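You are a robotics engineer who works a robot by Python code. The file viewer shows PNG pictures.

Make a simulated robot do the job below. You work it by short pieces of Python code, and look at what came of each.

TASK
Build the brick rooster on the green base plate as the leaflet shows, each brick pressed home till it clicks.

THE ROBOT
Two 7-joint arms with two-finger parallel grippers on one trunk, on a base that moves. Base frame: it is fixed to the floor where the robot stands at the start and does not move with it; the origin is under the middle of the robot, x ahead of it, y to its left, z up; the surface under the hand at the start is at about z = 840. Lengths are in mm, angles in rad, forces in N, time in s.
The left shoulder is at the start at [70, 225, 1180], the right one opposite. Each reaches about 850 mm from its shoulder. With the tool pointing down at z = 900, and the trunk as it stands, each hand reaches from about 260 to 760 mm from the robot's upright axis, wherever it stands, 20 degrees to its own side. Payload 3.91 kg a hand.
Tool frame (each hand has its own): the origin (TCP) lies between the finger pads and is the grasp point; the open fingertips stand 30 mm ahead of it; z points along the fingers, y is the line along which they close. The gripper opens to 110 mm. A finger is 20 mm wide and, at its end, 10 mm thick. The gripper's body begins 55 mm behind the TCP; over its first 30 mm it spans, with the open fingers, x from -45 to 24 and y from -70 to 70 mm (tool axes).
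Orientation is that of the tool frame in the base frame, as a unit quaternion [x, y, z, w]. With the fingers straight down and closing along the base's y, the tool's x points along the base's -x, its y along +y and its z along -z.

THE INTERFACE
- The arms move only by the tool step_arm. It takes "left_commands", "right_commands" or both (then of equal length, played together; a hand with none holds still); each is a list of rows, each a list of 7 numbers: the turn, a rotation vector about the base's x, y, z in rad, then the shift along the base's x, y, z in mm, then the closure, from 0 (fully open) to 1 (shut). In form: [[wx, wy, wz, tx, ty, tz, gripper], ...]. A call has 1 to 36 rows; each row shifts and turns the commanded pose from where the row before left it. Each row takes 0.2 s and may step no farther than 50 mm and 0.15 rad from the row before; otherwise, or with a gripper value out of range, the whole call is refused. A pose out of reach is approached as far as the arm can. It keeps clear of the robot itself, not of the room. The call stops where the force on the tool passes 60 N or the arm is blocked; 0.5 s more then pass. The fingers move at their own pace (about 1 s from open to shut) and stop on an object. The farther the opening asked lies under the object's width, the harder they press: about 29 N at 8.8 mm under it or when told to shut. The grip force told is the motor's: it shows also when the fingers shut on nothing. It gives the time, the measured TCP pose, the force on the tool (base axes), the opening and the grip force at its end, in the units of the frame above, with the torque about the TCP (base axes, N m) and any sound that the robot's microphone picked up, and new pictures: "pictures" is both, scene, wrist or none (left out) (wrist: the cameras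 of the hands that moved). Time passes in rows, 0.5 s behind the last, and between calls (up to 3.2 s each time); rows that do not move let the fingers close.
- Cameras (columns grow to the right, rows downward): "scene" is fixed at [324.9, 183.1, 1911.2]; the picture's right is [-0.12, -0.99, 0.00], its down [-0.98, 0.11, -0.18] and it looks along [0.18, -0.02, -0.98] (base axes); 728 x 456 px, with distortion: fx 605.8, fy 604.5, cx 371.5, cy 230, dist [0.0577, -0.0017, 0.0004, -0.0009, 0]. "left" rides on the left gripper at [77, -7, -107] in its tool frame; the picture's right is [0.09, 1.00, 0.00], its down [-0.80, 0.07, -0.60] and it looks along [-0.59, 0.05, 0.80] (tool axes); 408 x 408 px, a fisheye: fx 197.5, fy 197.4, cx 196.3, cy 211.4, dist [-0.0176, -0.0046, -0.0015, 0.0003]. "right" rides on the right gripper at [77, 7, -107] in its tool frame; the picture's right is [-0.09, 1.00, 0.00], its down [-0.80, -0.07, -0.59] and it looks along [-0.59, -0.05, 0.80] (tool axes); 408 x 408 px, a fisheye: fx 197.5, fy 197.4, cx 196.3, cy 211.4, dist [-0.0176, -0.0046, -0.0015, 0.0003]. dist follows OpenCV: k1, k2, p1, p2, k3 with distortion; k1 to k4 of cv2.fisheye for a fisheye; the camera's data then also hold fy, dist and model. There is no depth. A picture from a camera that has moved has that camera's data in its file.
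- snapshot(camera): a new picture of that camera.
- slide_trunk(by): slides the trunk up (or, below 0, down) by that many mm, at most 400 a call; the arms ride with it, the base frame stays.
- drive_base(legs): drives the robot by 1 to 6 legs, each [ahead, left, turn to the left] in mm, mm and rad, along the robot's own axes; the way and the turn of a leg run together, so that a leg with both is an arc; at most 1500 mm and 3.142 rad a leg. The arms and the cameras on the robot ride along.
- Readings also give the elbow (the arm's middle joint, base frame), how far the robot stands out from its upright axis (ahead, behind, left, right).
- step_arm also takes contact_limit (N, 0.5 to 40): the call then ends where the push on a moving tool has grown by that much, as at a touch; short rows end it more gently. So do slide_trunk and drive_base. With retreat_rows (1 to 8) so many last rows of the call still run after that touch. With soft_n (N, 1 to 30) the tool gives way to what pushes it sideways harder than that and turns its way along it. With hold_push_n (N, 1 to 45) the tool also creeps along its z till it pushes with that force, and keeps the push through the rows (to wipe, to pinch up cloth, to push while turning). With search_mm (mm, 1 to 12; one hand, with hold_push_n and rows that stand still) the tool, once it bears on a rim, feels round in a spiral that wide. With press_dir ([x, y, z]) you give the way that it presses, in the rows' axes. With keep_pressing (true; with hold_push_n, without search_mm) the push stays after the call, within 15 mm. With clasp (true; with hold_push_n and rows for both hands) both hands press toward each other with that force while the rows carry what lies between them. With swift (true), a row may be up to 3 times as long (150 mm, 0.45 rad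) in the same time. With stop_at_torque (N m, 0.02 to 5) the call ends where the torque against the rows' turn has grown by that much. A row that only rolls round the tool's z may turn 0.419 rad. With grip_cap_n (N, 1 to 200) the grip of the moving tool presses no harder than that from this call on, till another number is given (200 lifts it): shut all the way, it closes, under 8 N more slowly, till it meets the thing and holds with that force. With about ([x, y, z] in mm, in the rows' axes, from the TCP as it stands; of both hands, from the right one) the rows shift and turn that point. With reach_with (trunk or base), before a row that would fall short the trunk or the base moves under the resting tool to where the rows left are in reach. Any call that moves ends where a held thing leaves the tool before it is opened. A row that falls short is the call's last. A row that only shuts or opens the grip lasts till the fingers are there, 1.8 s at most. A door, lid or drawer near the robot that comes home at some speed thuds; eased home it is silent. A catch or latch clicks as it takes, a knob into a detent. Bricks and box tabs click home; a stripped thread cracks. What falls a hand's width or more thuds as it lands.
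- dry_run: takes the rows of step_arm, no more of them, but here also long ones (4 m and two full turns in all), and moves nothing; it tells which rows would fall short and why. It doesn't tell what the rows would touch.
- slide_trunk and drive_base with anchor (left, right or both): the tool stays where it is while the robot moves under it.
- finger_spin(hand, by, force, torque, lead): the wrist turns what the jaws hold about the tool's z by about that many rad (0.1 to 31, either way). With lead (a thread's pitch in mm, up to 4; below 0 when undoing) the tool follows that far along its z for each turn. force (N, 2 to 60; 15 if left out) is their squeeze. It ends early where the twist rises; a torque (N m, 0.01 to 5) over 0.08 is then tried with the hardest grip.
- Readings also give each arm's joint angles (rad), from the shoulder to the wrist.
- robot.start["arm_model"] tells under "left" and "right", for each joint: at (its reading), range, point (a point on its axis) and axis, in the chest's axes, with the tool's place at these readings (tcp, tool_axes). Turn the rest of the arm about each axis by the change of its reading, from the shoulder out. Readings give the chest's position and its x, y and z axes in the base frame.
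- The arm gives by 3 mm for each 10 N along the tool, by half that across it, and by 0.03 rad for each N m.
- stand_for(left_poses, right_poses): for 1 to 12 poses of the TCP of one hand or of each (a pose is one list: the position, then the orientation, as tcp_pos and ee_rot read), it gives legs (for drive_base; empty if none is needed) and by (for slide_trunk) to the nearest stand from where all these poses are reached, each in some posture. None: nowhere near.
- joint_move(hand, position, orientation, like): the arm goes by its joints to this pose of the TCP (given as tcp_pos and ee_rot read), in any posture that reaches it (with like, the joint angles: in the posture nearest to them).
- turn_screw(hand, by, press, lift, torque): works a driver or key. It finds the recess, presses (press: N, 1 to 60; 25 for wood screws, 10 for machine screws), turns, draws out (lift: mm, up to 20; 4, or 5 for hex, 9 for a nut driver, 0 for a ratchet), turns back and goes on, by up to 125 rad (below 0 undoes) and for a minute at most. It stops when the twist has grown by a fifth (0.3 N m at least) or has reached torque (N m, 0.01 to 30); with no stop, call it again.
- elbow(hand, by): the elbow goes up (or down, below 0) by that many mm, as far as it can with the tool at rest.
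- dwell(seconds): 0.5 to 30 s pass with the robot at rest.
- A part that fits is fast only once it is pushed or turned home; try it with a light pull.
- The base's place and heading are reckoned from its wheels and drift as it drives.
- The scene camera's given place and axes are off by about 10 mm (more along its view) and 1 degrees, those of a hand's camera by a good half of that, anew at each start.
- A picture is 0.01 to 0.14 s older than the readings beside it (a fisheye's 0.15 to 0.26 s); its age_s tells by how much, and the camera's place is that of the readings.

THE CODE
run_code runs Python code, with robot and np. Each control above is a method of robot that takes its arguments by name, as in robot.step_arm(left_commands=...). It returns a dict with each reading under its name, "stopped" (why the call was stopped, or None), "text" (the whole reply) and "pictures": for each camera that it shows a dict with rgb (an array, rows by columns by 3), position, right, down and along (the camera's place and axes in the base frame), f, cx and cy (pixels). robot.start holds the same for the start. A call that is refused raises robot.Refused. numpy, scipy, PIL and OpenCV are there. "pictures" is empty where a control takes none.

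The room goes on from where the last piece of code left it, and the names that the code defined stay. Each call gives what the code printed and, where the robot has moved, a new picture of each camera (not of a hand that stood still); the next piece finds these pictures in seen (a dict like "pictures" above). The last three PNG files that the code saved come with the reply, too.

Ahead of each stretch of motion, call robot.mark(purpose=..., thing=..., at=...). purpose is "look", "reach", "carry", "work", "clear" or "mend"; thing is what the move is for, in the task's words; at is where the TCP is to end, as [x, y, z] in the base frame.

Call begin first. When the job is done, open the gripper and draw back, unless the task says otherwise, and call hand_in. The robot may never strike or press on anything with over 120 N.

Request:
begin()

```text
The code runs in /workdir/runs/start0.
t: 0.0
left_tcp_pos: [428.2, 336.4, 1149.2]
left_ee_rot: [0.0, 1.0, -0.001, -0.001]
left_ft_force: [-0.5, 0.2, 1.0]
left_ft_torque: [-0.03, 0.05, 0.01]
left_finger_gap: 110.1
left_grasp_force: 0.1
left_joint angles: [-0.213, 2.419, 0.463, 1.819, -1.445, 0.824, 2.173]
left_elbow: [136.7, 417.5, 1399.6]
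right_tcp_pos: [529.7, -90.8, 1084.1]
right_ee_rot: [0.0, 1.0, 0.0, -0.001]
right_ft_force: [0.0, 0.7, 0.0]
right_ft_torque: [-0.01, 0.03, -0.02]
right_finger_gap: 109.9
right_grasp_force: 0.0
right_joint angles: [2.217, 0.288, -2.002, 1.415, -1.461, 0.639, 2.597]
right_elbow: [310.2, -292.3, 1348.8]
trunk travel left (down, up): [-675.0, 265.0]
robot x, y, heading: [0.4, 1.4, 0.002]
stands out: [580.0, 265.0, 499.0, 369.0]
chest position: [4.0, 1.4, 1179.1]
chest axes: [[1.0, 0.0, -0.004], [0.0, 1.0, -0.001], [0.004, 0.001, 1.0]]
at 0 s; pictures: scene, right, left
```

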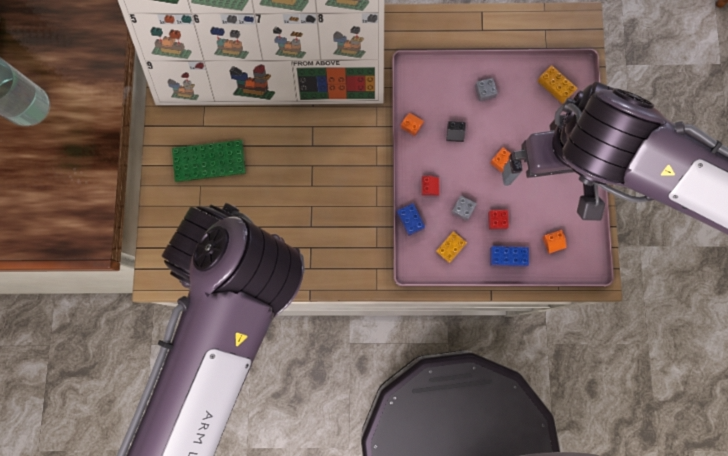

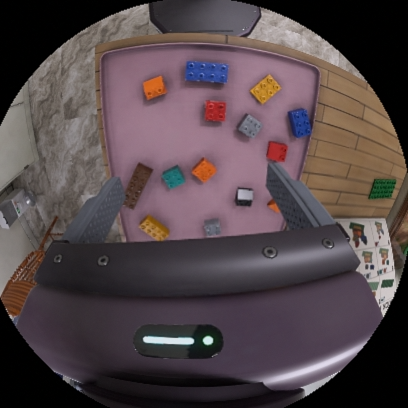

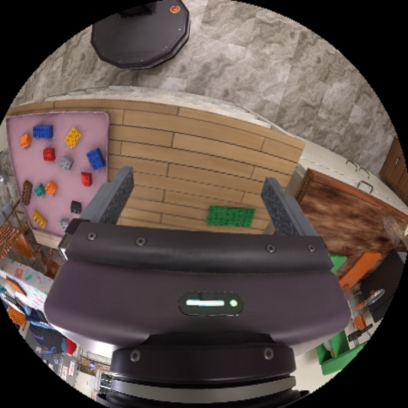

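```python
from PIL import Image
import cv2, json
print(robot.start.keys())
for k,v in robot.start['pictures'].items():
    print(k,{a:(b if a!='rgb' else b.shape) for a,b in v.items()})
print(robot.start['arm_model'])
s=robot.start['pictures']['scene']['rgb']
Image.fromarray(s[0:115,110:395]).resize((285*5,115*5),Image.LANCZOS).save('a.png')
Image.fromarray(s[40:300,380:630]).resize((250*4,260*4),Image.LANCZOS).save('b.png')
Image.fromarray(s[120:200,160:260]).resize((100*8,80*8),Image.LANCZOS).save('c.png')
```

```text
dict_keys(['stopped', 'text', 't', 'left_tcp_pos', 'left_ee_rot', 'left_ft_force', 'left_ft_torque', 'left_finger_gap', 'left_grasp_force', 'left_joint angles', 'left_elbow', 'right_tcp_pos', 'right_ee_rot', 'right_ft_force', 'right_ft_torque', 'right_finger_gap', 'right_grasp_force', 'right_joint angles', 'right_elbow', 'trunk travel left (down, up)', 'robot x, y, heading', 'stands out', 'chest position', 'chest axes', 'pictures', 'arm_model'])
scene {'position': array([ 324.9,  183.1, 1911.2]), 'right': array([-0.115 , -0.9934,  0.    ]), 'down': array([-0.9769,  0.1131, -0.1815]), 'along': array([ 0.1803, -0.0209, -0.9834]), 'f': 605.8, 'cx': 371.5, 'cy': 230.0, 'fy': 604.5, 'dist': array([ 0.0577, -0.0017,  0.0004, -0.0009,  0.    ]), 'model': 'radial', 'age_s': 0.124, 'rgb': (456, 728, 3)}
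right {'position': array([ 452.1,  -82.5, 1191.9]), 'right': array([ 8.750e-02,  9.962e-01, -3.000e-04]), 'down': array([ 0.8011, -0.0702,  0.5945]), 'along': array([ 0.5922, -0.0524, -0.8041]), 'f': 197.5, 'cx': 196.3, 'cy': 211.4, 'fy': 197.4, 'dist': array([-0.0176, -0.0046, -0.0015,  0.0003]), 'model': 'fisheye', 'age_s': 0.198, 'rgb': (408, 408, 3)}
left {'position': array([ 350.5,  329. , 1257.2]), 'right': array([-8.87e-02,  9.96e-01, -5.00e-04]), 'down': array([0.8008, 0.0717, 0.5946]), 'along': array([ 0.5923,  0.0524, -0.804 ]), 'f': 197.5, 'cx': 196.3, 'cy': 211.4, 'fy': 197.4, 'dist': array([-0.0176, -0.0046, -0.0015,  0.0003]), 'model': 'fisheye', 'age_s': 0.257, 'rgb': (408, 408, 3)}
{'left': {'at': [-0.21276, 2.4192, 0.46286, 1.81793, -1.44478, 0.82449, 2.17363], 'range': [[-1.15192, 2.96706], [-0.40143, 2.56563], [-2.56563, 2.56563], [0.03491, 2.51327], [-1.46608, 1.46608], [-2.00713, 2.00713], [-3.00197, 3.00197]], 'point': [[65.3, 153.8, 0.6], [65.3, 223.8, 0.7], [79.3, 283.2, 66.8], [130.7, 415.2, 223.1], [386.3, 287.7, 215.1], [417.9, 333.1, 164.5], [418.2, 333.2, 109.5]], 'axis': [[0.0, -1.0, -0.001], [0.9783, 0.0002, -0.2073], [-0.1555, -0.6604, -0.7346], [0.3141, 0.672, -0.6706], [-0.3799, -0.5584, -0.7375], [-0.8237, 0.567, -0.0051], [-0.007, -0.0012, 1.0]], 'slides': [False, False, False, False, False, False, False], 'tcp': [419.2, 333.4, -25.5], 'tool_axes': [[-1.0, 0.0001, -0.007], [0.0, 1.0, 0.0012], [0.007, 0.0012, -1.0]]}, 'right': {'at': [2.21674, 0.28815, -2.00259, 1.41459, -1.46102, 0.63844, 2.5967], 'range': [[-1.15192, 2.96706], [-0.40143, 2.56563], [-2.56563, 2.56563], [0.03491, 2.51327], [-1.46608, 1.46608], [-2.00713, 2.00713], [-3.00197, 3.00197]], 'point': [[65.3, -156.2, 0.3], [65.3, -226.2, 0.2], [134.0, -251.9, 52.4], [303.5, -294.3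, 170.6], [480.1, -70.0, 158.8], [518.8, -93.2, 98.8], [519.1, -93.1, 43.8]], 'axis': [[0.0, -1.0, -0.001], [0.6051, 0.0008, -0.7962], [0.7633, -0.2848, 0.5798], [-0.4548, 0.4004, 0.7955], [0.6827, -0.4168, 0.6002], [0.5186, 0.855, 0.0039], [0.0066, 0.0006, -1.0]], 'slides': [False, False, False, False, False, False, False], 'tcp': [520.0, -93.1, -91.2], 'tool_axes': [[-1.0, 0.0003, -0.0066], [0.0003, 1.0, 0.0006], [0.0066, 0.0006, -1.0]]}}
at 0 s; pictures: a.png, b.png, c.png
```

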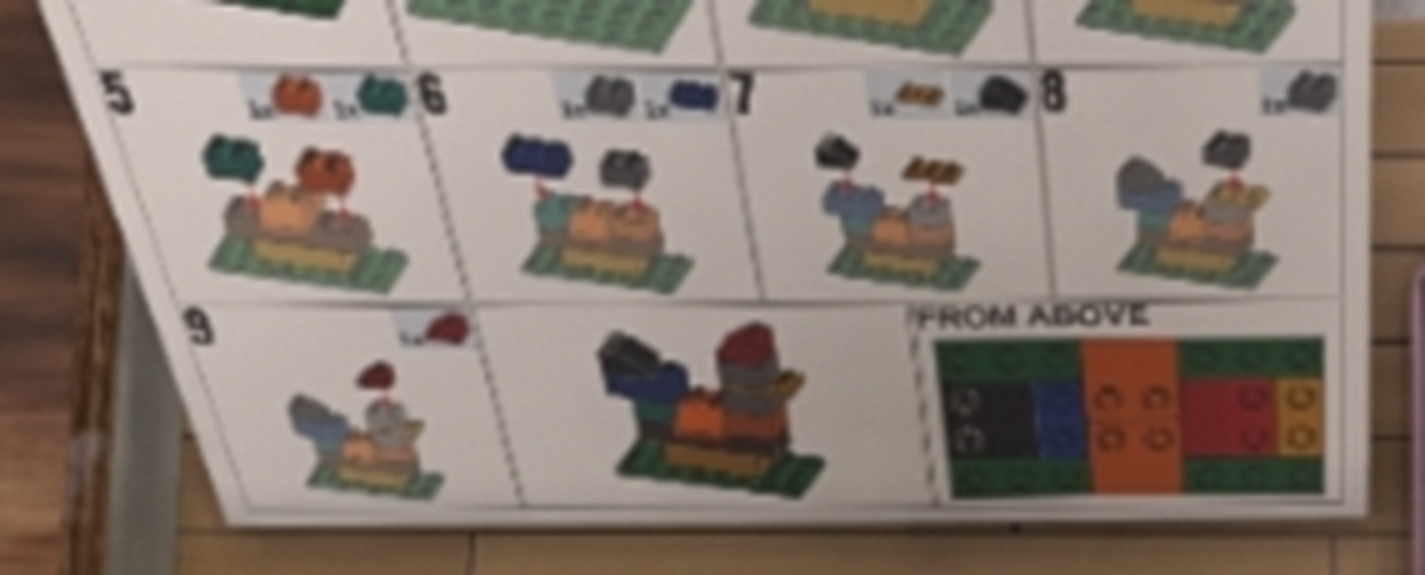

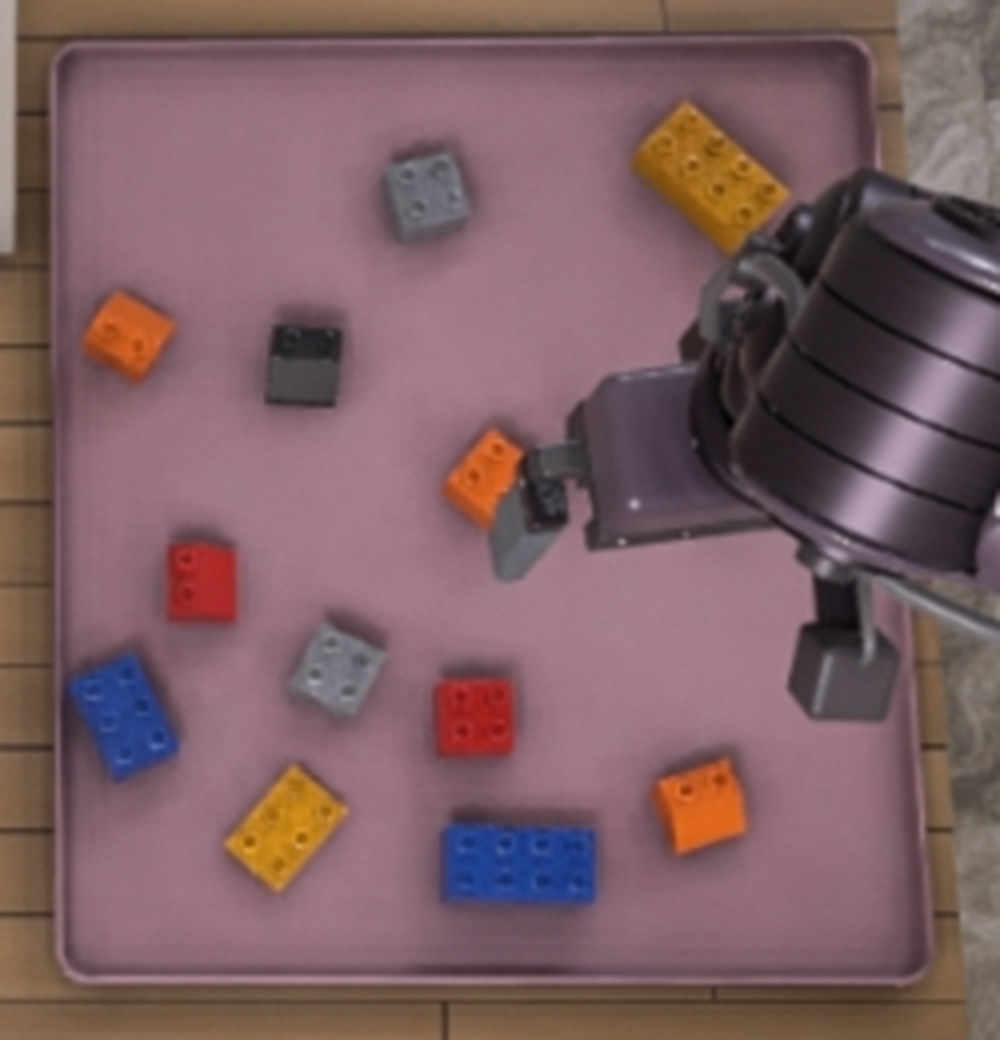

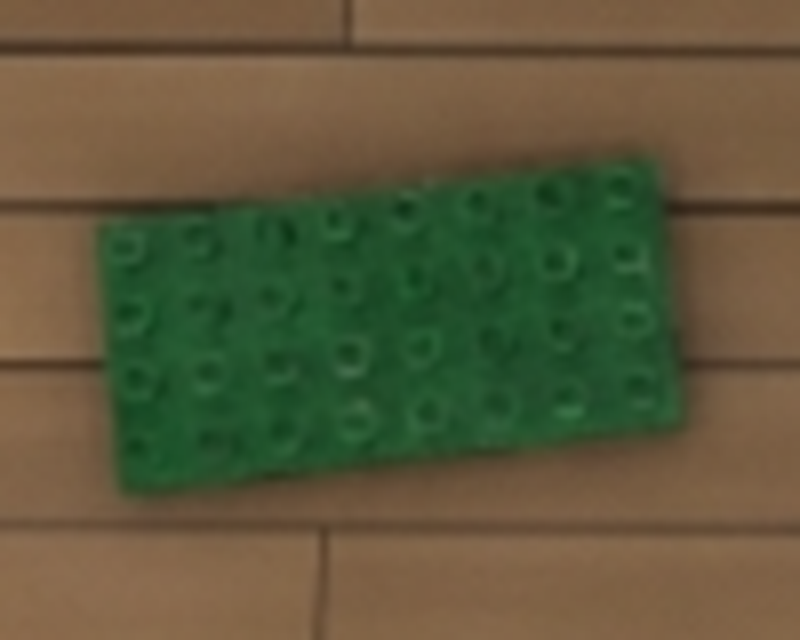

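```python
from scipy.spatial.transform import Rotation as Rot
np.set_printoptions(precision=2,suppress=True,linewidth=150)
def camR(p):
    M=np.stack([p['right'],p['down'],p['along']],1).astype(float)
    U,S,Vt=np.linalg.svd(M); return U@Vt
def K(p): return np.array([[p['f'],0,p['cx']],[0,p['fy'],p['cy']],[0,0,1.]])
def rays(p,uv):
    uv=np.array(uv,float).reshape(-1,2)
    if p['model']=='fisheye':
        x=(uv[:,0]-p['cx'])/p['f']; y=(uv[:,1]-p['cy'])/p['fy']
        td=np.hypot(x,y); t=td.copy(); k=p['dist']
        for i in range(12):
            t=td/(1+k[0]*t**2+k[1]*t**4+k[2]*t**6+k[3]*t**8)
        s=np.sin(t)/np.maximum(td,1e-9)
        d=np.stack([x*s,y*s,np.cos(t)],1)
    else:
        n=cv2.undistortPoints(uv.reshape(-1,1,2),K(p),np.array(p['dist'])).reshape(-1,2)
        d=np.c_[n,np.ones(len(n))]; d/=np.linalg.norm(d,axis=1)[:,None]
    return d@camR(p).T
def hit(p,uv,z):
    d=rays(p,uv); o=np.array(p['position'],float)
    return o+d*((z-o[2])/d[:,2])[:,None]
def proj(p,P):
    P=np.array(P,float).reshape(-1,3); c=(P-p['position'])@camR(p); k=p['dist']
    if p['model']=='fisheye':
        r=np.hypot(c[:,0],c[:,1]); t=np.arctan2(r,c[:,2])
        td=t*(1+k[0]*t**2+k[1]*t**4+k[2]*t**6+k[3]*t**8)
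        s=td/np.maximum(r,1e-9)
        return np.stack([p['cx']+p['f']*c[:,0]*s,p['cy']+p['fy']*c[:,1]*s],1)
    x=c[:,0]/c[:,2]; y=c[:,1]/c[:,2]; r2=x*x+y*y; g=1+k[0]*r2+k[1]*r2**2+k[4]*r2**3
    xd=x*g+2*k[2]*x*y+k[3]*(r2+2*x*x); yd=y*g+k[2]*(r2+2*y*y)+2*k[3]*x*y
    return np.stack([p['cx']+p['f']*xd,p['cy']+p['fy']*yd],1)
def planeview(p,O,ex,ey,w,h,sc):
    # picture of the plane O+ex*u+ey*v, u in [-w/2,w/2] right, v down
    u,v=np.meshgrid((np.arange(int(w*sc))+.5)/sc-w/2,(np.arange(int(h*sc))+.5)/sc-h/2)
    P=np.array(O,float)+u.reshape(-1,1)*np.array(ex)+v.reshape(-1,1)*np.array(ey)
    q=proj(p,P).reshape(u.shape+(2,)).astype(np.float32)
    return cv2.remap(p['rgb'],q[...,0],q[...,1],cv2.INTER_CUBIC)
def top(p,c,w,h,sc): return planeview(p,c,[0,-1,0],[-1,0,0],w,h,sc)
def save(im,n): Image.fromarray(im).save(n)
S0=robot.start['pictures']['scene'];R0=robot.start['pictures']['right'];L0=robot.start['pictures']['left']
print('plate',hit(S0,[[172,148],[242,139.5],[245.5,173.5],[175,182]],845))
print('leaflet',hit(S0,[[155,105],[383,103]],840))
print('table',hit(S0,[[133,301],[621,300],[601,3]],840))
print('tray',hit(S0,[[393,50],[598,49],[613,286],[394,286]],850))
def tri(pa,ua,pb,ub):
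    A=np.zeros((3,3));b=np.zeros(3)
    for p,u in((pa,ua),(pb,ub)):
        d=rays(p,u)[0];M=np.eye(3)-np.outer(d,d);A+=M;b+=M@p['position']
    return np.linalg.solve(A,b)
print(tri(S0,[509.5,255.5],R0,[207,71]),tri(S0,[451.5,247],R0,[265.5,88]),tri(S0,[209,160.5],L0,[231,216]))
save(np.array(Image.fromarray(R0['rgb'][30:260,80:408]).resize((328*4,230*4),Image.LANCZOS)),'a.png')
save(top(S0,[530,150,845],1000,700,1.4),'b.png')
```

```text
plate [[713.4  503.78 845.  ]
 [715.6  376.71 845.  ]
 [650.51 375.57 845.  ]
 [648.82 502.29 845.  ]]
leaflet [[801.52 530.96 840.  ]
 [758.75 111.21 840.  ]]
table [[ 443.9   587.5   840.  ]
 [ 347.73 -257.76  840.  ]
 [ 908.2  -324.09  840.  ]]
tray [[ 856.57   80.85  850.  ]
 [ 812.21 -298.12  850.  ]
 [ 372.86 -244.75  850.  ]
 [ 415.71  132.92  850.  ]]
[434.57 -63.69 911.68] [461.7   26.26 880.31] [698.84 457.68 794.76]
at 0 s; pictures: a.png, b.png
```

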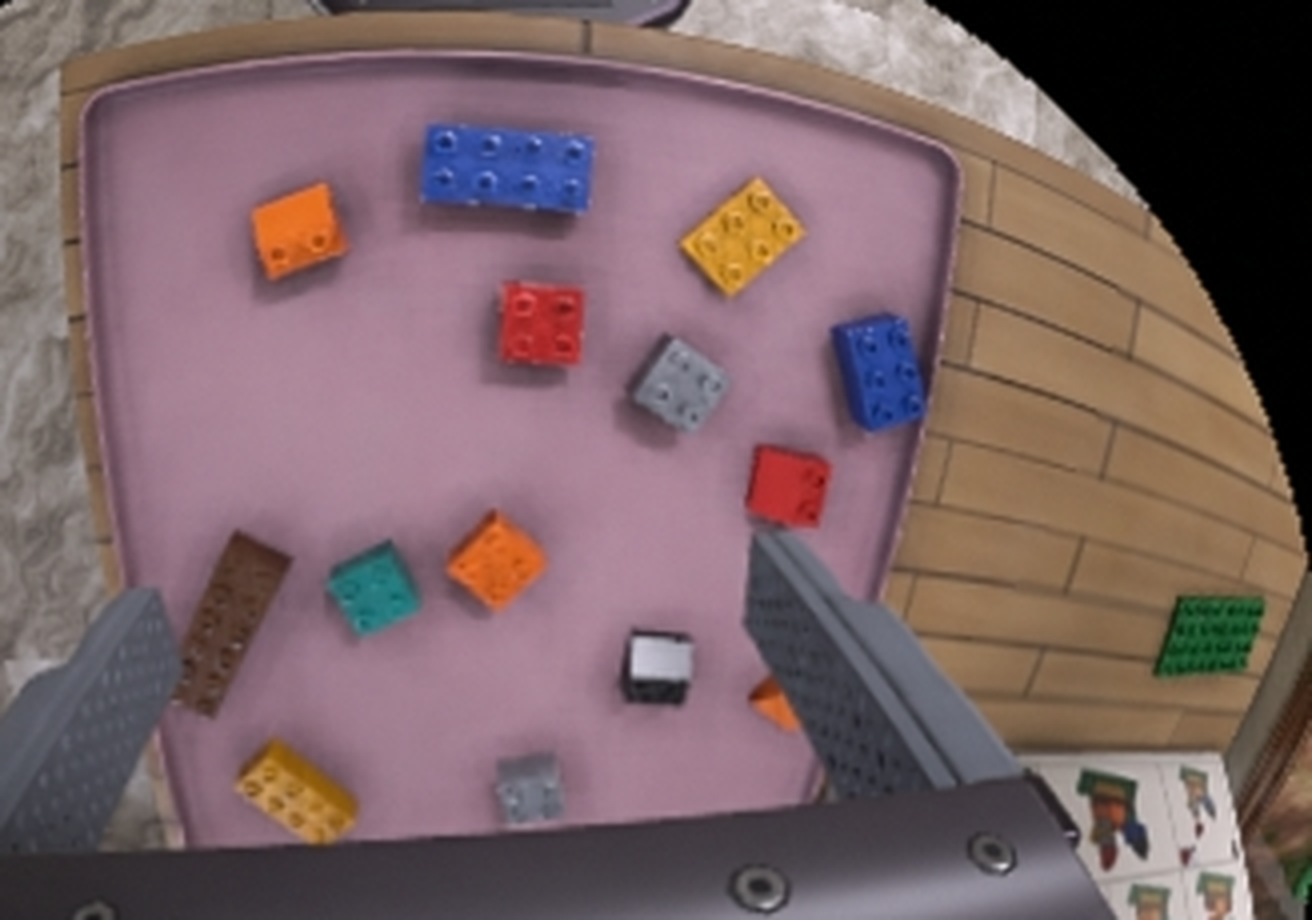

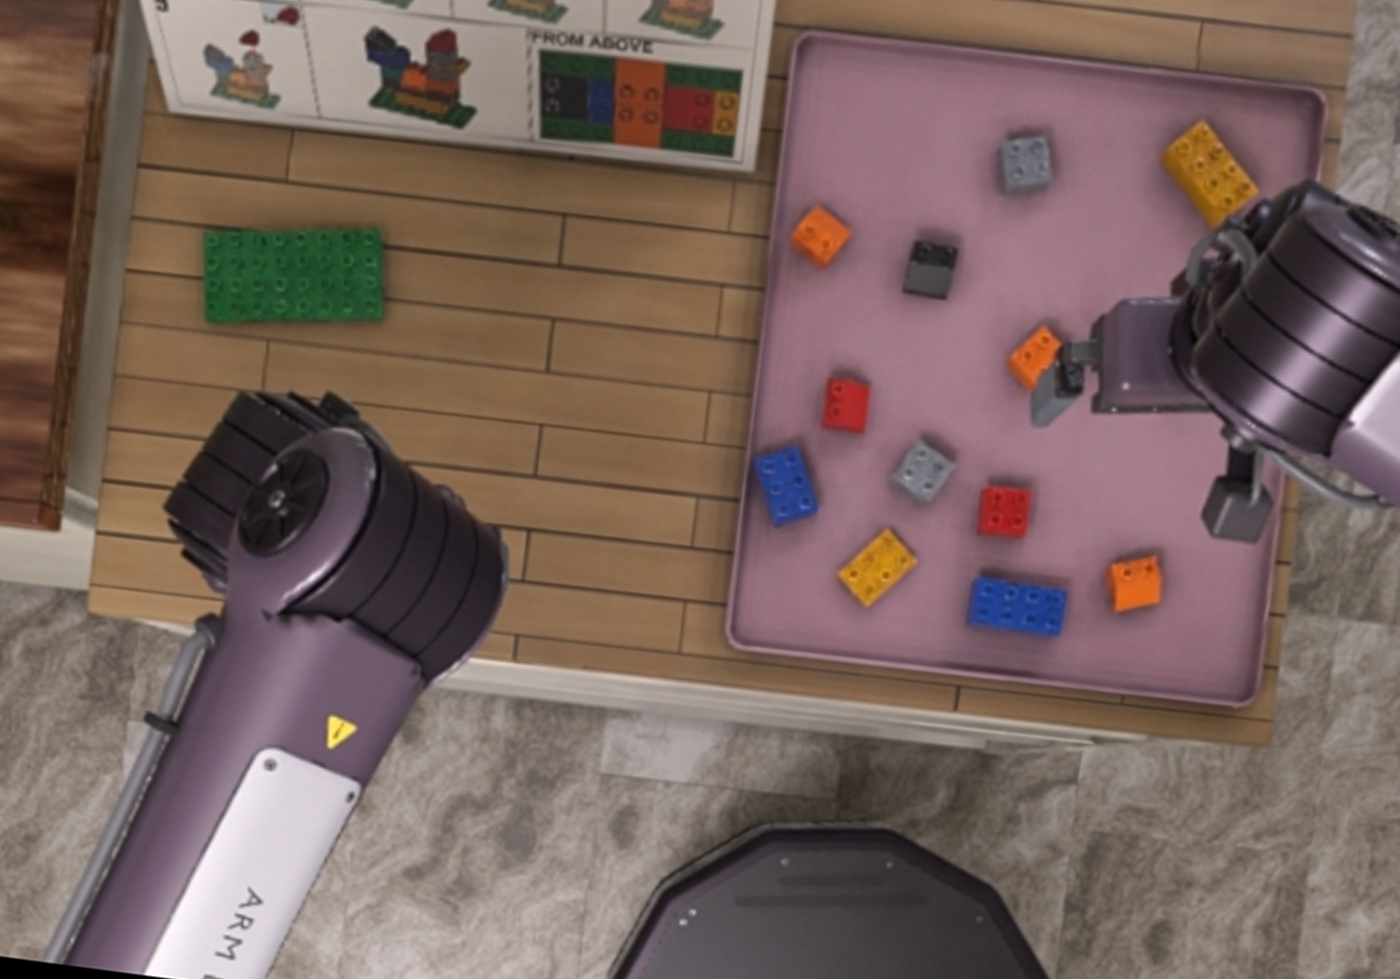

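```python
A=hit(S0,[155,105],840)[0];B=hit(S0,[383,103],840)[0]
e=(B-A)/np.linalg.norm(B-A); n=np.cross([0,0,1],e); print(e,n,np.linalg.norm(B-A))
d=rays(S0,[118,0])[0]; t=((A-S0['position'])@e)/(d@e); P=S0['position']+t*d; print(P,(P-A)@n,P[2]-840)
print('floor line',hit(S0,[[160,316],[400,316],[590,316]],0))
print('base',hit(S0,[[460,353],[363,420],[556,420]],250))
print('left table',hit(S0,[[0,270],[120,268],[135,0]],840), hit(S0,[[0,293],[130,293]],840))
save(np.array(Image.fromarray(S0['rgb'][220:456,0:728]).resize((728*2,236*2),Image.LANCZOS)),'a.png')
save(np.array(Image.fromarray(L0['rgb']).resize((408*3,408*3),Image.LANCZOS)),'b.png')
save(np.array(Image.fromarray(R0['rgb'][200:340,300:408]).rotate(180).resize((108*8,140*8),Image.LANCZOS)),'c.png')
```

```text
[-0.1  -0.99  0.  ] [ 0.99 -0.1   0.  ] 421.92541737156915
[ 904.71  520.45 1015.61] 103.7205150922139 175.6094147171707
floor line [[ 480.92  824.72    0.  ]
 [ 393.28   85.55    0.  ]
 [ 327.38 -499.77    0.  ]]
base [[ 268.71  -49.14  250.  ]
 [ 127.95  228.17  250.  ]
 [  72.21 -272.66  250.  ]]
left table [[ 525.29  809.82  840.  ]
 [ 504.56  607.44  840.  ]
 [1015.34  555.1   840.  ]] [[485.06 809.87 840.  ]
 [458.47 592.05 840.  ]]
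at 0 s; pictures: a.png, b.png, c.png
```

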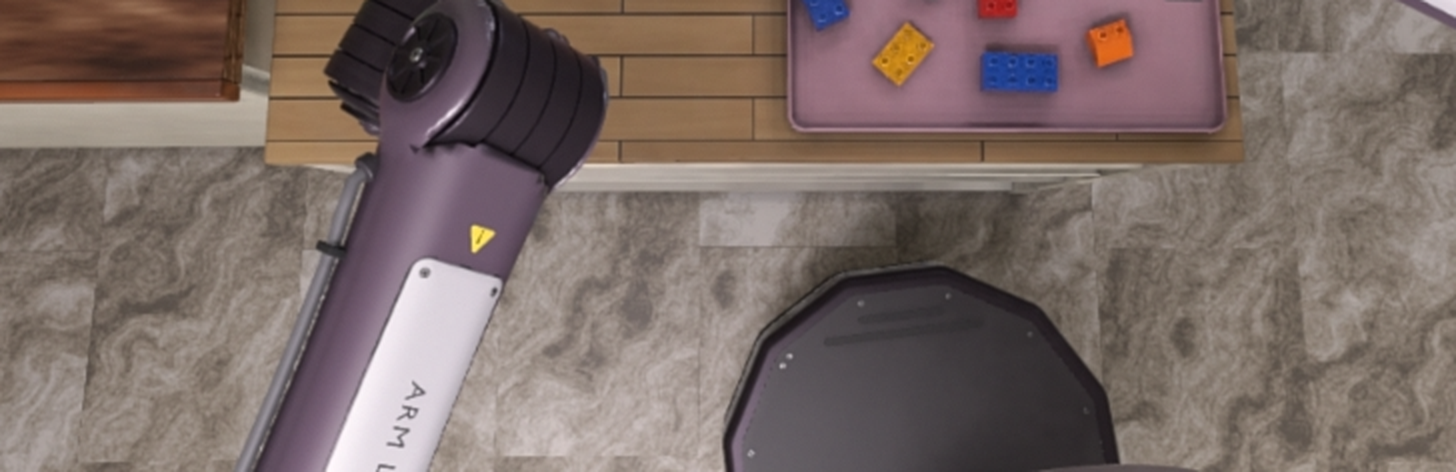

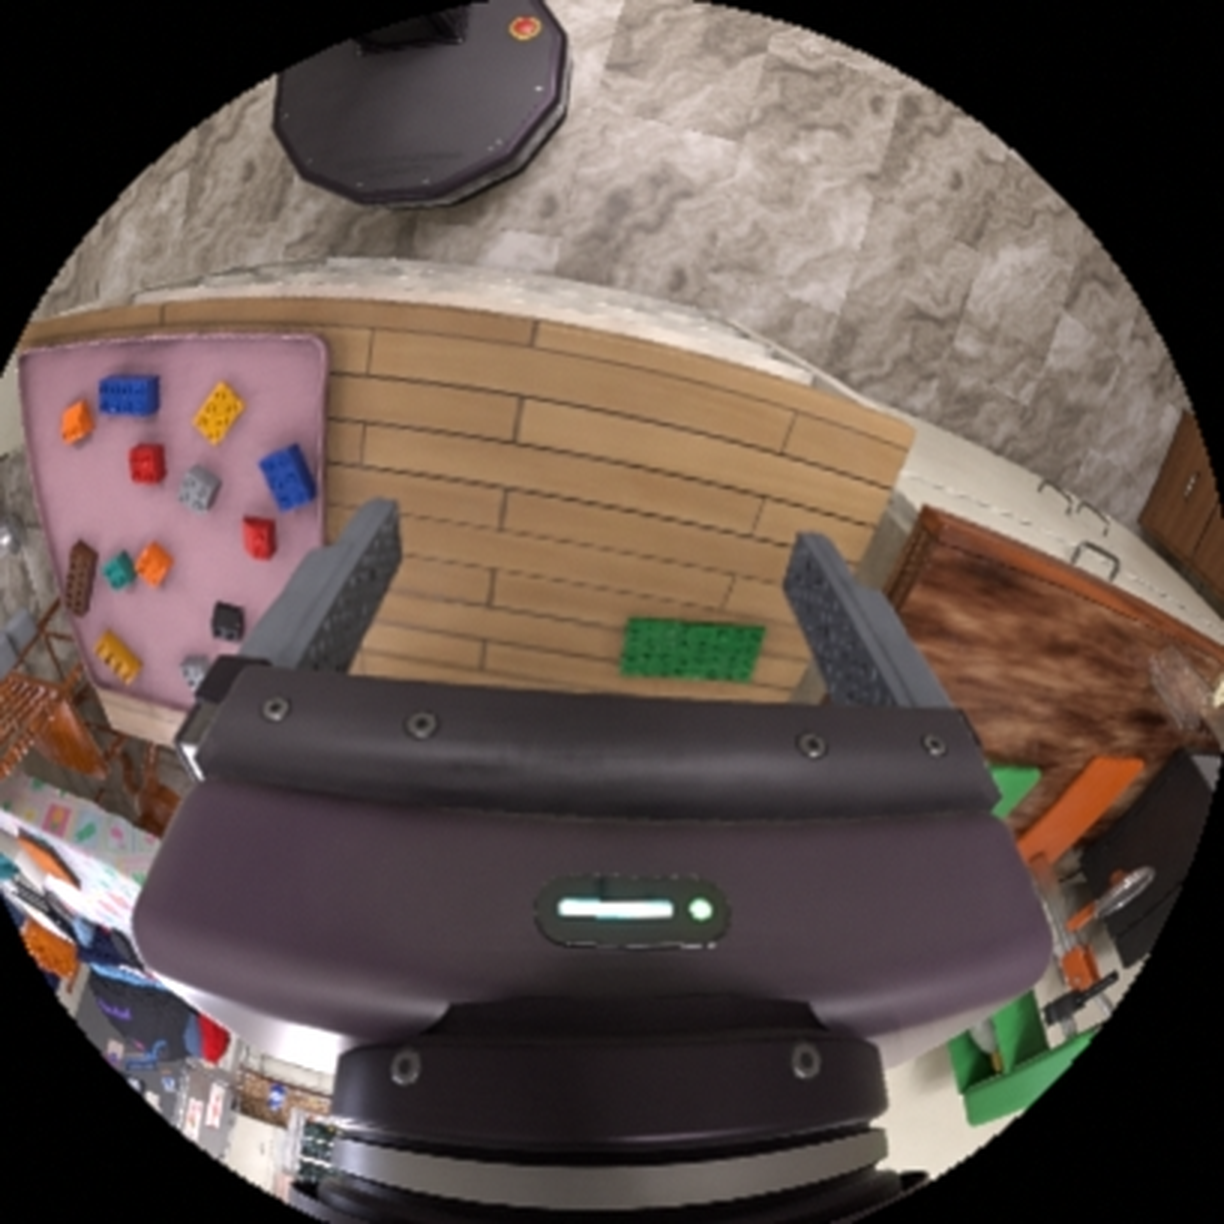

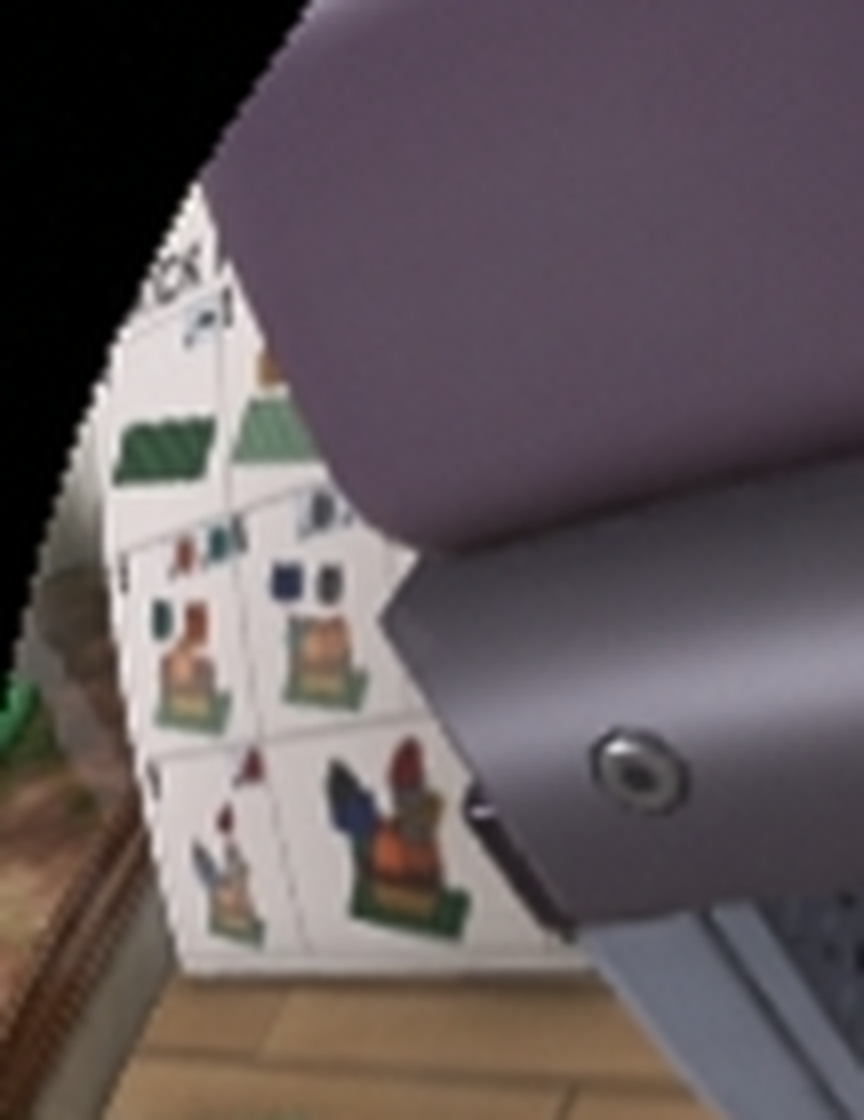

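```python
from scipy.optimize import least_squares
AM=robot.start['arm_model']
def fk(hand,q):
    m=AM[hand]; R=np.eye(3); t=np.zeros(3); pts=[]
    for i in range(7):
        p=np.array(m['point'][i]); a=np.array(m['axis'][i]); a=a/np.linalg.norm(a)
        pts.append(R@p+t)
        Ri=Rot.from_rotvec(a*(q[i]-m['at'][i])).as_matrix()
        t=t+R@(p-Ri@p); R=R@Ri
    return R@np.array(m['tcp'])+t, R@np.array(m['tool_axes']).T, np.array(pts)
def Rz(a): return Rot.from_rotvec([0,0,a]).as_matrix()
RD=np.diag([-1.,1,-1])
def Rdown(deg): return Rz(np.radians(deg))@RD
def ik(hand,P,R,stand,zc=1179,q0=None):
    Rb=Rz(np.radians(stand[2])); Pc=Rb.T@(np.array(P)-[stand[0],stand[1],zc])-[4,0,0]; Rc=Rb.T@R
    rg=np.array(AM[hand]['range']); q0=np.array(AM[hand]['at']) if q0 is None else q0
    mid=rg.mean(1); hw=(rg[:,1]-rg[:,0])/2
    def f(q):
        p,r,_=fk(hand,q)
        return np.r_[p-Pc,200*Rot.from_matrix(r@Rc.T).as_rotvec(),0.5*((q-mid)/hw)**4]
    s=least_squares(f,np.clip(q0,rg[:,0]+.01,rg[:,1]-.01),bounds=(rg[:,0],rg[:,1]))
    return np.linalg.norm(s.fun[:6]),s.x
T={'plateL':([682,490,900],90),'plateHi':([682,440,1020],90),'wing':([682,440,900],0),'yel':([755,-215,880],40),'brown':([640,-215,880],150),'osl':([445,-160,880],90),'blue':([530,90,880],105),'ypl':([460,25,880],40),'gray':([760,-85,880],90)}
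for st in [(90,250,20),(90,280,10),(85,220,25)]:
    print(st)
    for k,(P,y) in T.items():
        q0=np.array(AM['right']['at']);q0[6]-=np.radians(y)
        e_,q=ik('right',P,Rdown(y),st,q0=q0); print('  ',k,round(e_,1),q)
qq=lambda R:list(Rot.from_matrix(R).as_quat())
print(robot.stand_for(right_poses=[list(map(float,P))+qq(Rdown(y)) for P,y in T.values()])['text'])
```

```text
(90, 250, 20)
   plateL 5.8 [ 1.67 -0.39 -2.57  0.43 -1.05  0.95  1.4 ]
   plateHi 0.0 [ 2.04 -0.21 -2.47  0.79 -1.14  1.01  1.36]
   wing 0.0 [ 1.69 -0.18 -2.17  0.59 -1.3   0.58  2.74]
   yel 0.0 [ 1.67  0.96 -2.28  0.49 -1.3   0.57  0.81]
   brown 0.0 [ 1.27  1.56 -1.39  1.29 -1.46  0.03 -0.97]
   osl 0.0 [ 0.76  2.23 -1.32  2.21 -0.96  0.13  0.43]
   blue 0.0 [ 1.96  1.26 -2.15  2.2  -1.34 -0.02  0.98]
   ypl 0.0 [-0.02  1.98 -0.34  2.46 -1.03 -0.01  2.04]
   gray 0.0 [ 1.8   1.01 -2.17  0.98 -1.3   0.32  0.33]
(90, 280, 10)
   plateL 25.0 [ 1.82 -0.4  -2.56  0.71 -0.7   0.9   1.65]
   plateHi 2.7 [ 2.02 -0.4  -2.57  0.68 -0.98  1.15  1.41]
   wing 1.2 [ 1.77 -0.4  -2.56  0.62 -0.93  0.94  3.  ]
   yel 10.2 [ 1.56  0.63 -2.57  0.26 -1.11  0.93  0.94]
   brown 0.0 [ 1.85  1.22 -2.14  1.11 -1.34  0.22 -0.99]
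   osl 0.0 [ 0.35  2.08 -0.88  2.1  -0.93  0.19  0.46]
   blue 0.0 [ 1.95  1.03 -2.16  2.08 -1.26  0.05  0.91]
   ypl 0.0 [ 1.86  1.44 -2.03  2.31 -1.43 -0.08  1.9 ]
   gray 0.0 [ 1.69  0.64 -2.24  0.64 -1.27  0.53  0.23]
(85, 220, 25)
   plateL 8.4 [ 1.67 -0.33 -2.57  0.41 -1.05  0.94  1.42]
   plateHi 0.0 [ 2.02 -0.18 -2.51  0.75 -1.14  1.03  1.38]
   wing 0.0 [ 1.68 -0.15 -2.21  0.55 -1.3   0.61  2.75]
   yel 0.0 [ 1.75  1.17 -2.17  0.7  -1.34  0.37  0.86]
   brown 0.0 [-0.11  2.01 -0.6   1.54 -0.87  0.45 -0.59]
   osl 0.0 [ 0.86  2.31 -1.42  2.28 -0.97  0.1   0.47]
   blue 0.0 [ 1.95  1.31 -2.13  2.23 -1.36 -0.04  1.06]
   ypl 0.0 [ 0.07  1.97 -0.44  2.5  -1.04 -0.03  2.13]
   gray 0.0 [ 1.83  1.13 -2.16  1.08 -1.32  0.26  0.38]
legs: [[75.0, 225.0, 0.0], [0.0, 0.0, 1.047]]
by: 0.0
at 0 s; pictures: scene
```

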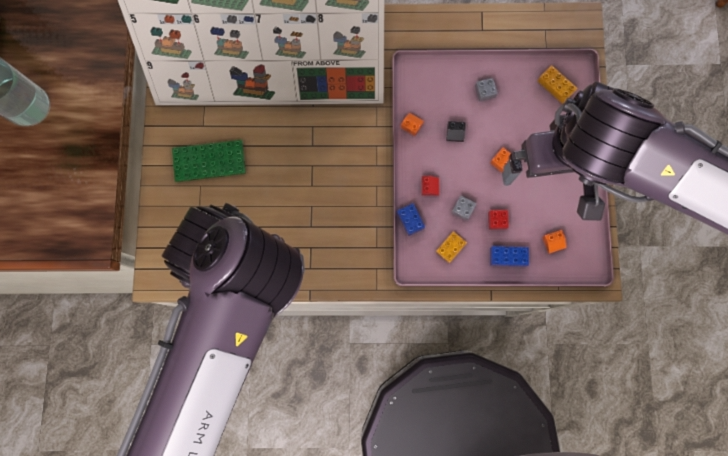

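```python
for st in [(100,290,30),(100,290,38),(100,260,38),(105,310,45)]:
    print(st)
    for k,(P,y) in T.items():
        q0=np.array(AM['right']['at']);q0[6]-=np.radians(y)
        e_,q=ik('right',P,Rdown(y),st,q0=q0); print('  ',k,round(e_,1),q)
    Rt=Rot.from_rotvec([0,-0.7,0]).as_matrix()@RD
    print('  left',ik('left',[660,500,870],Rt,st))
```

```text
(100, 290, 30)
   plateL 0.0 [ 1.82  0.18 -2.18  1.07 -1.18  0.48  1.43]
   plateHi 0.0 [ 2.17  0.29 -2.3   1.31 -1.21  0.68  1.45]
   wing 0.0 [ 1.78  0.39 -2.02  1.24 -1.29  0.3   2.94]
   yel 0.0 [ 1.67  1.24 -2.26  0.41 -1.35  0.55  0.61]
   brown 0.0 [ 0.21  2.02 -1.08  1.41 -0.79  0.55 -0.75]
   osl 0.0 [ 0.31  2.48 -1.59  2.14 -0.32  0.31  0.4 ]
   blue 0.0 [ 0.21  2.02 -0.63  2.37 -0.99  0.05  0.88]
   ypl 0.0 [ 0.92  2.23 -1.37  2.51 -1.07 -0.04  1.71]
   gray 0.0 [ 1.83  1.41 -2.04  1.04 -1.41  0.14  0.16]
  left (np.float64(146.34528612798817), array([-1.15,  2.57,  0.84,  1.95, -0.24, -0.22,  2.22]))
(100, 290, 38)
   plateL 0.0 [ 1.86  0.44 -2.17  1.28 -1.19  0.39  1.5 ]
   plateHi 0.0 [ 2.24  0.53 -2.32  1.47 -1.26  0.6   1.48]
   wing 0.0 [ 1.81  0.64 -2.02  1.42 -1.3   0.24  3.  ]
   yel 0.0 [ 1.64  1.43 -2.15  0.35 -1.39  0.48  0.5 ]
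   brown 0.0 [ 0.49  2.1  -1.46  1.41 -0.73  0.59 -0.78]
   osl 0.0 [-0.52  2.35 -1.74  2.08  0.67  0.28  0.73]
   blue 0.0 [ 0.69  2.14 -1.16  2.42 -1.01  0.02  0.78]
   ypl 0.0 [ 1.3   2.49 -1.67  2.51 -1.25 -0.08  1.54]
   gray 0.0 [-0.19  1.97 -0.64  1.29 -0.83  0.59  0.52]
  left (np.float64(195.79585118515558), array([-1.15,  2.57,  0.89,  2.  , -0.21, -0.19,  2.14]))
(100, 260, 38)
   plateL 0.0 [ 1.84  0.33 -2.18  1.15 -1.19  0.44  1.49]
   plateHi 0.0 [ 2.2   0.43 -2.32  1.38 -1.24  0.64  1.5 ]
   wing 0.0 [ 1.79  0.54 -2.01  1.32 -1.3   0.26  3.  ]
   yel 0.0 [-0.25  1.9  -0.77  1.   -0.76  0.78  1.21]
   brown 0.0 [ 0.52  2.13 -1.42  1.51 -0.77  0.52 -0.73]
   osl 0.0 [-0.54  2.41 -1.69  2.18  0.63  0.24  0.73]
   blue 0.0 [ 0.54  2.07 -0.98  2.44 -1.02  0.01  0.91]
   ypl 8.7 [ 1.57  2.4  -1.76  2.51 -1.47 -0.13  1.64]
   gray 0.0 [-0.21  1.99 -0.58  1.36 -0.85  0.55  0.58]
  left (np.float64(183.72287292351794), array([-1.15,  2.57,  0.87,  1.96, -0.21, -0.17,  2.13]))
(105, 310, 45)
   plateL 0.0 [ 1.92  0.73 -2.18  1.51 -1.22  0.28  1.53]
   plateHi 0.0 [ 2.36  0.8  -2.39  1.67 -1.33  0.5   1.49]
   wing 0.0 [ 1.75  0.95 -1.88  1.61 -1.41  0.1   3.  ]
   yel 0.0 [ 0.18  1.81 -1.4   0.77 -0.64  0.95  1.16]
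   brown 0.0 [-0.25  2.06 -1.78  1.32  0.58  0.69  0.02]
   osl 0.0 [-0.49  2.14 -2.01  1.93  0.88  0.28  0.76]
   blue 0.0 [ 0.94  2.38 -1.5   2.43 -1.    0.02  0.59]
   ypl 1.9 [-0.6   2.57 -1.56  2.49  0.6   0.06  1.71]
   gray 0.0 [ 0.21  2.   -1.16  1.28 -0.75  0.64  0.48]
  left (np.float64(243.10843909717542), array([-1.15,  2.57,  0.94,  2.08, -0.19, -0.17,  2.09]))
at 0 s; pictures: none, as the robot has not moved
```

```python
robot.mark(purpose="reach",thing="green base plate and the bricks",at=[604,476,1084])
r=robot.drive_base(legs=[[98,285,0],[0,0,0.51]])
print(r['text'])
```

```text
t: 4.0
left_tcp_pos: [299.9, 785.6, 1150.4]
left_ee_rot: [-0.259, 0.966, -0.001, 0.0]
left_ft_force: [-0.9, 0.1, 1.1]
left_ft_torque: [0.01, 0.02, 0.01]
left_finger_gap: 110.1
left_grasp_force: 0.0
left_joint angles: [-0.213, 2.421, 0.461, 1.815, -1.445, 0.826, 2.171]
left_elbow: [7.4, 711.5, 1400.2]
right_tcp_pos: [599.7, 467.4, 1084.8]
right_ee_rot: [-0.258, 0.966, -0.002, -0.001]
right_ft_force: [0.8, 0.2, -0.3]
right_ft_torque: [-0.03, -0.03, 0.01]
right_finger_gap: 109.9
right_grasp_force: 0.1
right_joint angles: [2.217, 0.286, -2.004, 1.412, -1.463, 0.639, 2.595]
right_elbow: [513.8, 183.5, 1348.6]
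trunk travel left (down, up): [-675.0, 265.0]
robot x, y, heading: [97.5, 283.8, 0.521]
stands out: [581.0, 265.0, 499.0, 368.0]
chest position: [100.0, 285.0, 1180.3]
chest axes: [[0.8669, 0.4984, -0.0039], [-0.4984, 0.8669, -0.0014], [0.0027, 0.0031, 1.0]]
at 4 s; pictures: scene, right, left
```

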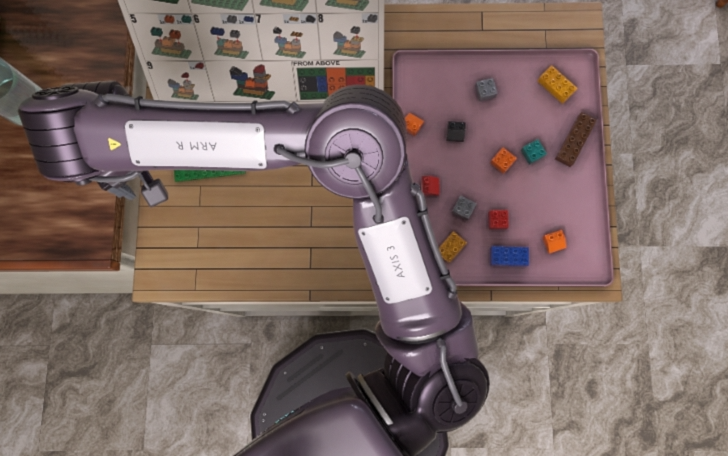

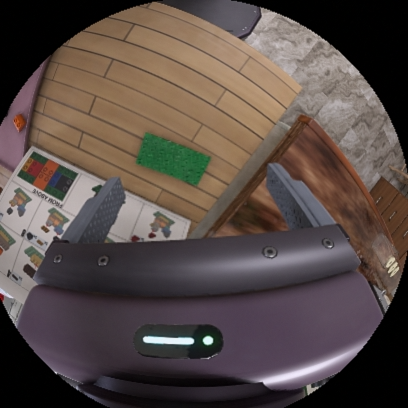

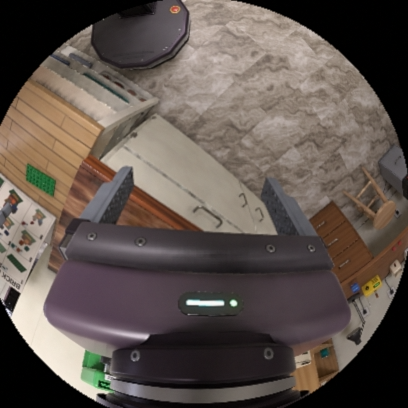

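```python
from scipy.spatial.transform import Slerp
S1=seen['scene'];R1=seen['right'];L1=seen['left']
last=r; LOG=[]
def pose(rr=None,h='right'):
    rr=rr or last
    return np.array(rr[h+'_tcp_pos'],float),Rot.from_quat(rr[h+'_ee_rot']).as_matrix()
def mkrows(wps,g,start=None,v=42.,w=0.125,h='right',rnd=0.35,minn=2):
    """rows through waypoints [(P,R)], corners rounded, eased at both ends; g: closure or (from,to,frac)"""
    P0,Ra=start if start is not None else pose(h=h)
    Ps=[np.array(P0,float)]+[np.array(a,float) for a,b in wps]; Rs=[Ra]
    for a,b in wps: Rs.append(Rs[-1] if b is None else b)
    rs=Rot.from_matrix(np.array(Rs))
    dl=np.array([max(np.linalg.norm(Ps[i+1]-Ps[i])/v,(rs[i+1]*rs[i].inv()).magnitude()/w,1e-3) for i in range(len(wps))])
    s=np.r_[0,np.cumsum(dl)]; Ps=np.array(Ps); sl=Slerp(s,rs)
    lin=lambda t:np.array([np.interp(t,s,Ps[:,k]) for k in range(3)])
    def at(t):
        for i in range(1,len(s)-1):
            c=min(rnd*dl[i-1],rnd*dl[i],1.2)
            if abs(t-s[i])<c:
                u=(t-s[i]+c)/(2*c)
                return (1-u)**2*lin(s[i]-c)+2*u*(1-u)*Ps[i]+u*u*lin(s[i]+c)
        return lin(t)
    n=max(minn,int(np.ceil(s[-1]+1.1)))
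    wt=np.ones(n)
    if n>=4: wt[0]=.5; wt[-1]=.4
    ts=np.r_[0,np.cumsum(wt)]/wt.sum()*s[-1]; ts[-1]=s[-1]; ts=np.minimum(ts,s[-1])
    rows=[]
    for i in range(n):
        gi=g if np.isscalar(g) else g[0]+(g[1]-g[0])*min(1,(i+1)/max(1,n*g[2]))
        rows.append([float(x) for x in np.r_[(sl(ts[i+1])*sl(ts[i]).inv()).as_rotvec(),at(ts[i+1])-at(ts[i]),gi]])
    return rows
def brief(r,h='right'):
    P,R=pose(r,h); rv=Rot.from_matrix(R@RD.T).as_euler('ZYX',degrees=True)
    print('t',r['t'],'P',P,'yaw,pitch,roll',rv,'F',r[h+'_ft_force'],'T',r[h+'_ft_torque'],'gap',r[h+'_finger_gap'],'gf',r[h+'_grasp_force'],'stop',r['stopped'])
    print('   q',r[h+'_joint angles'],'chest',r['chest position'])
    for l in r['text'].split('\n'):
        if not l.startswith(('t:','left_','right_','trunk','robot x','stands','chest')): print('   |',l)
def step(rows,h='right',**kw):
    global last
    last=robot.step_arm(**{h+'_commands':rows},**kw); brief(last,h); return last
def shot(name,cam='right'):
    p=robot.snapshot(camera=cam)['pictures'][cam]
    if cam!='scene': p['tcp'],p['Rt']=pose(h=cam)
    p['name']=name; LOG.append(p); return p
R1['tcp'],R1['Rt']=pose(); R0['tcp'],R0['Rt']=pose(robot.start)
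print(R1['position'],R1['right'],R1['tcp'],last['right_ee_rot'])
Rl=Rz(np.radians(-6))@Rot.from_rotvec([0,-np.radians(58),0]).as_matrix()@RD
rows=mkrows([([822,312,1118],Rl)],0); print(len(rows))
print(robot.dry_run(right_commands=rows)['text'])
Rl2=Rz(np.radians(10))@Rot.from_rotvec([0,-np.radians(58),0]).as_matrix()@RD
print(robot.dry_run(right_commands=mkrows([([822,320,1118],Rl2)],0))['text'])
print(ik('right',[822,312,1118],Rl,(97.5,283.8,29.85)),ik('right',[822,320,1118],Rl2,(97.5,283.8,29.85)))
```

```text
[ 529.6  434.6 1192.4] [-0.42  0.91 -0.  ] [ 599.7  467.4 1084.8] [-0.258, 0.966, -0.002, -0.001]
11
every row is in reach
every row is in reach
(np.float64(0.0049781598345047485), array([ 2.14,  0.75, -2.02,  1.64, -1.36, -0.6 ,  2.99])) (np.float64(0.0020770763826276446), array([ 1.86,  1.01, -1.61,  1.75, -1.19, -0.68,  2.48]))
at 4 s; pictures: scene
```

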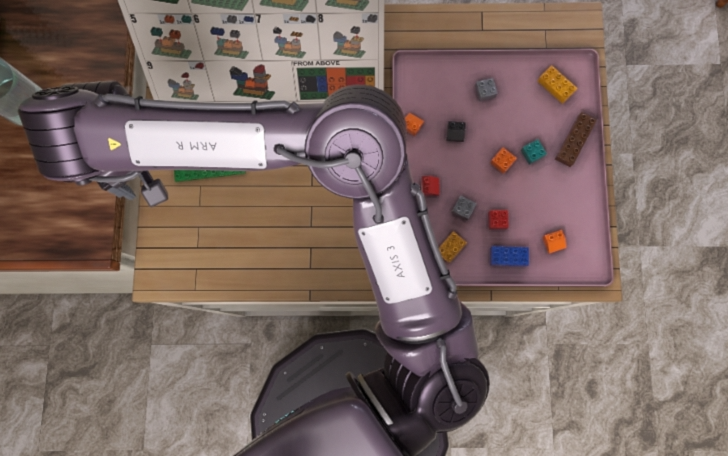

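```python
print(hit(R1,[[146,133],[210,155],[198,186],[136,164]],845), hit(R1,[[19,146],[192,221]],840))
Rl=Rz(np.radians(3))@Rot.from_rotvec([0,-np.radians(58),0]).as_matrix()@RD
robot.mark(purpose="look",thing="leaflet",at=[820,305,1118])
step(mkrows([([820,305,1118],Rl)],0))
p=shot('leaf')
up=0.5085*n+np.array([0,0,0.861])
im=planeview(p,(A+B)/2+up*150,e,-up,450,330,3.4); save(im,'a.png')
```

```text
[[641.02 385.38 845.  ]
 [633.57 509.84 845.  ]
 [703.08 517.92 845.  ]
 [707.59 386.84 845.  ]] [[768.46  55.01 840.  ]
 [794.35 545.61 840.  ]]
t 6.8 P [ 820.4  302.8 1118.9] yaw,pitch,roll [  3.18 -57.95  -0.05] F [0.2, 0.8, 0.3] T [-0.03, 0.02, 0.0] gap 109.9 gf 0.2 stop None
   q [2.243, 0.897, -2.11, 1.773, -1.173, -0.571, 2.782] chest [101.8, 284.2, 1178.4]
   | right joints allow a turn about the tool's z of: [0.175, -5.934]
at 7 s; pictures: scene, right, a.png
```

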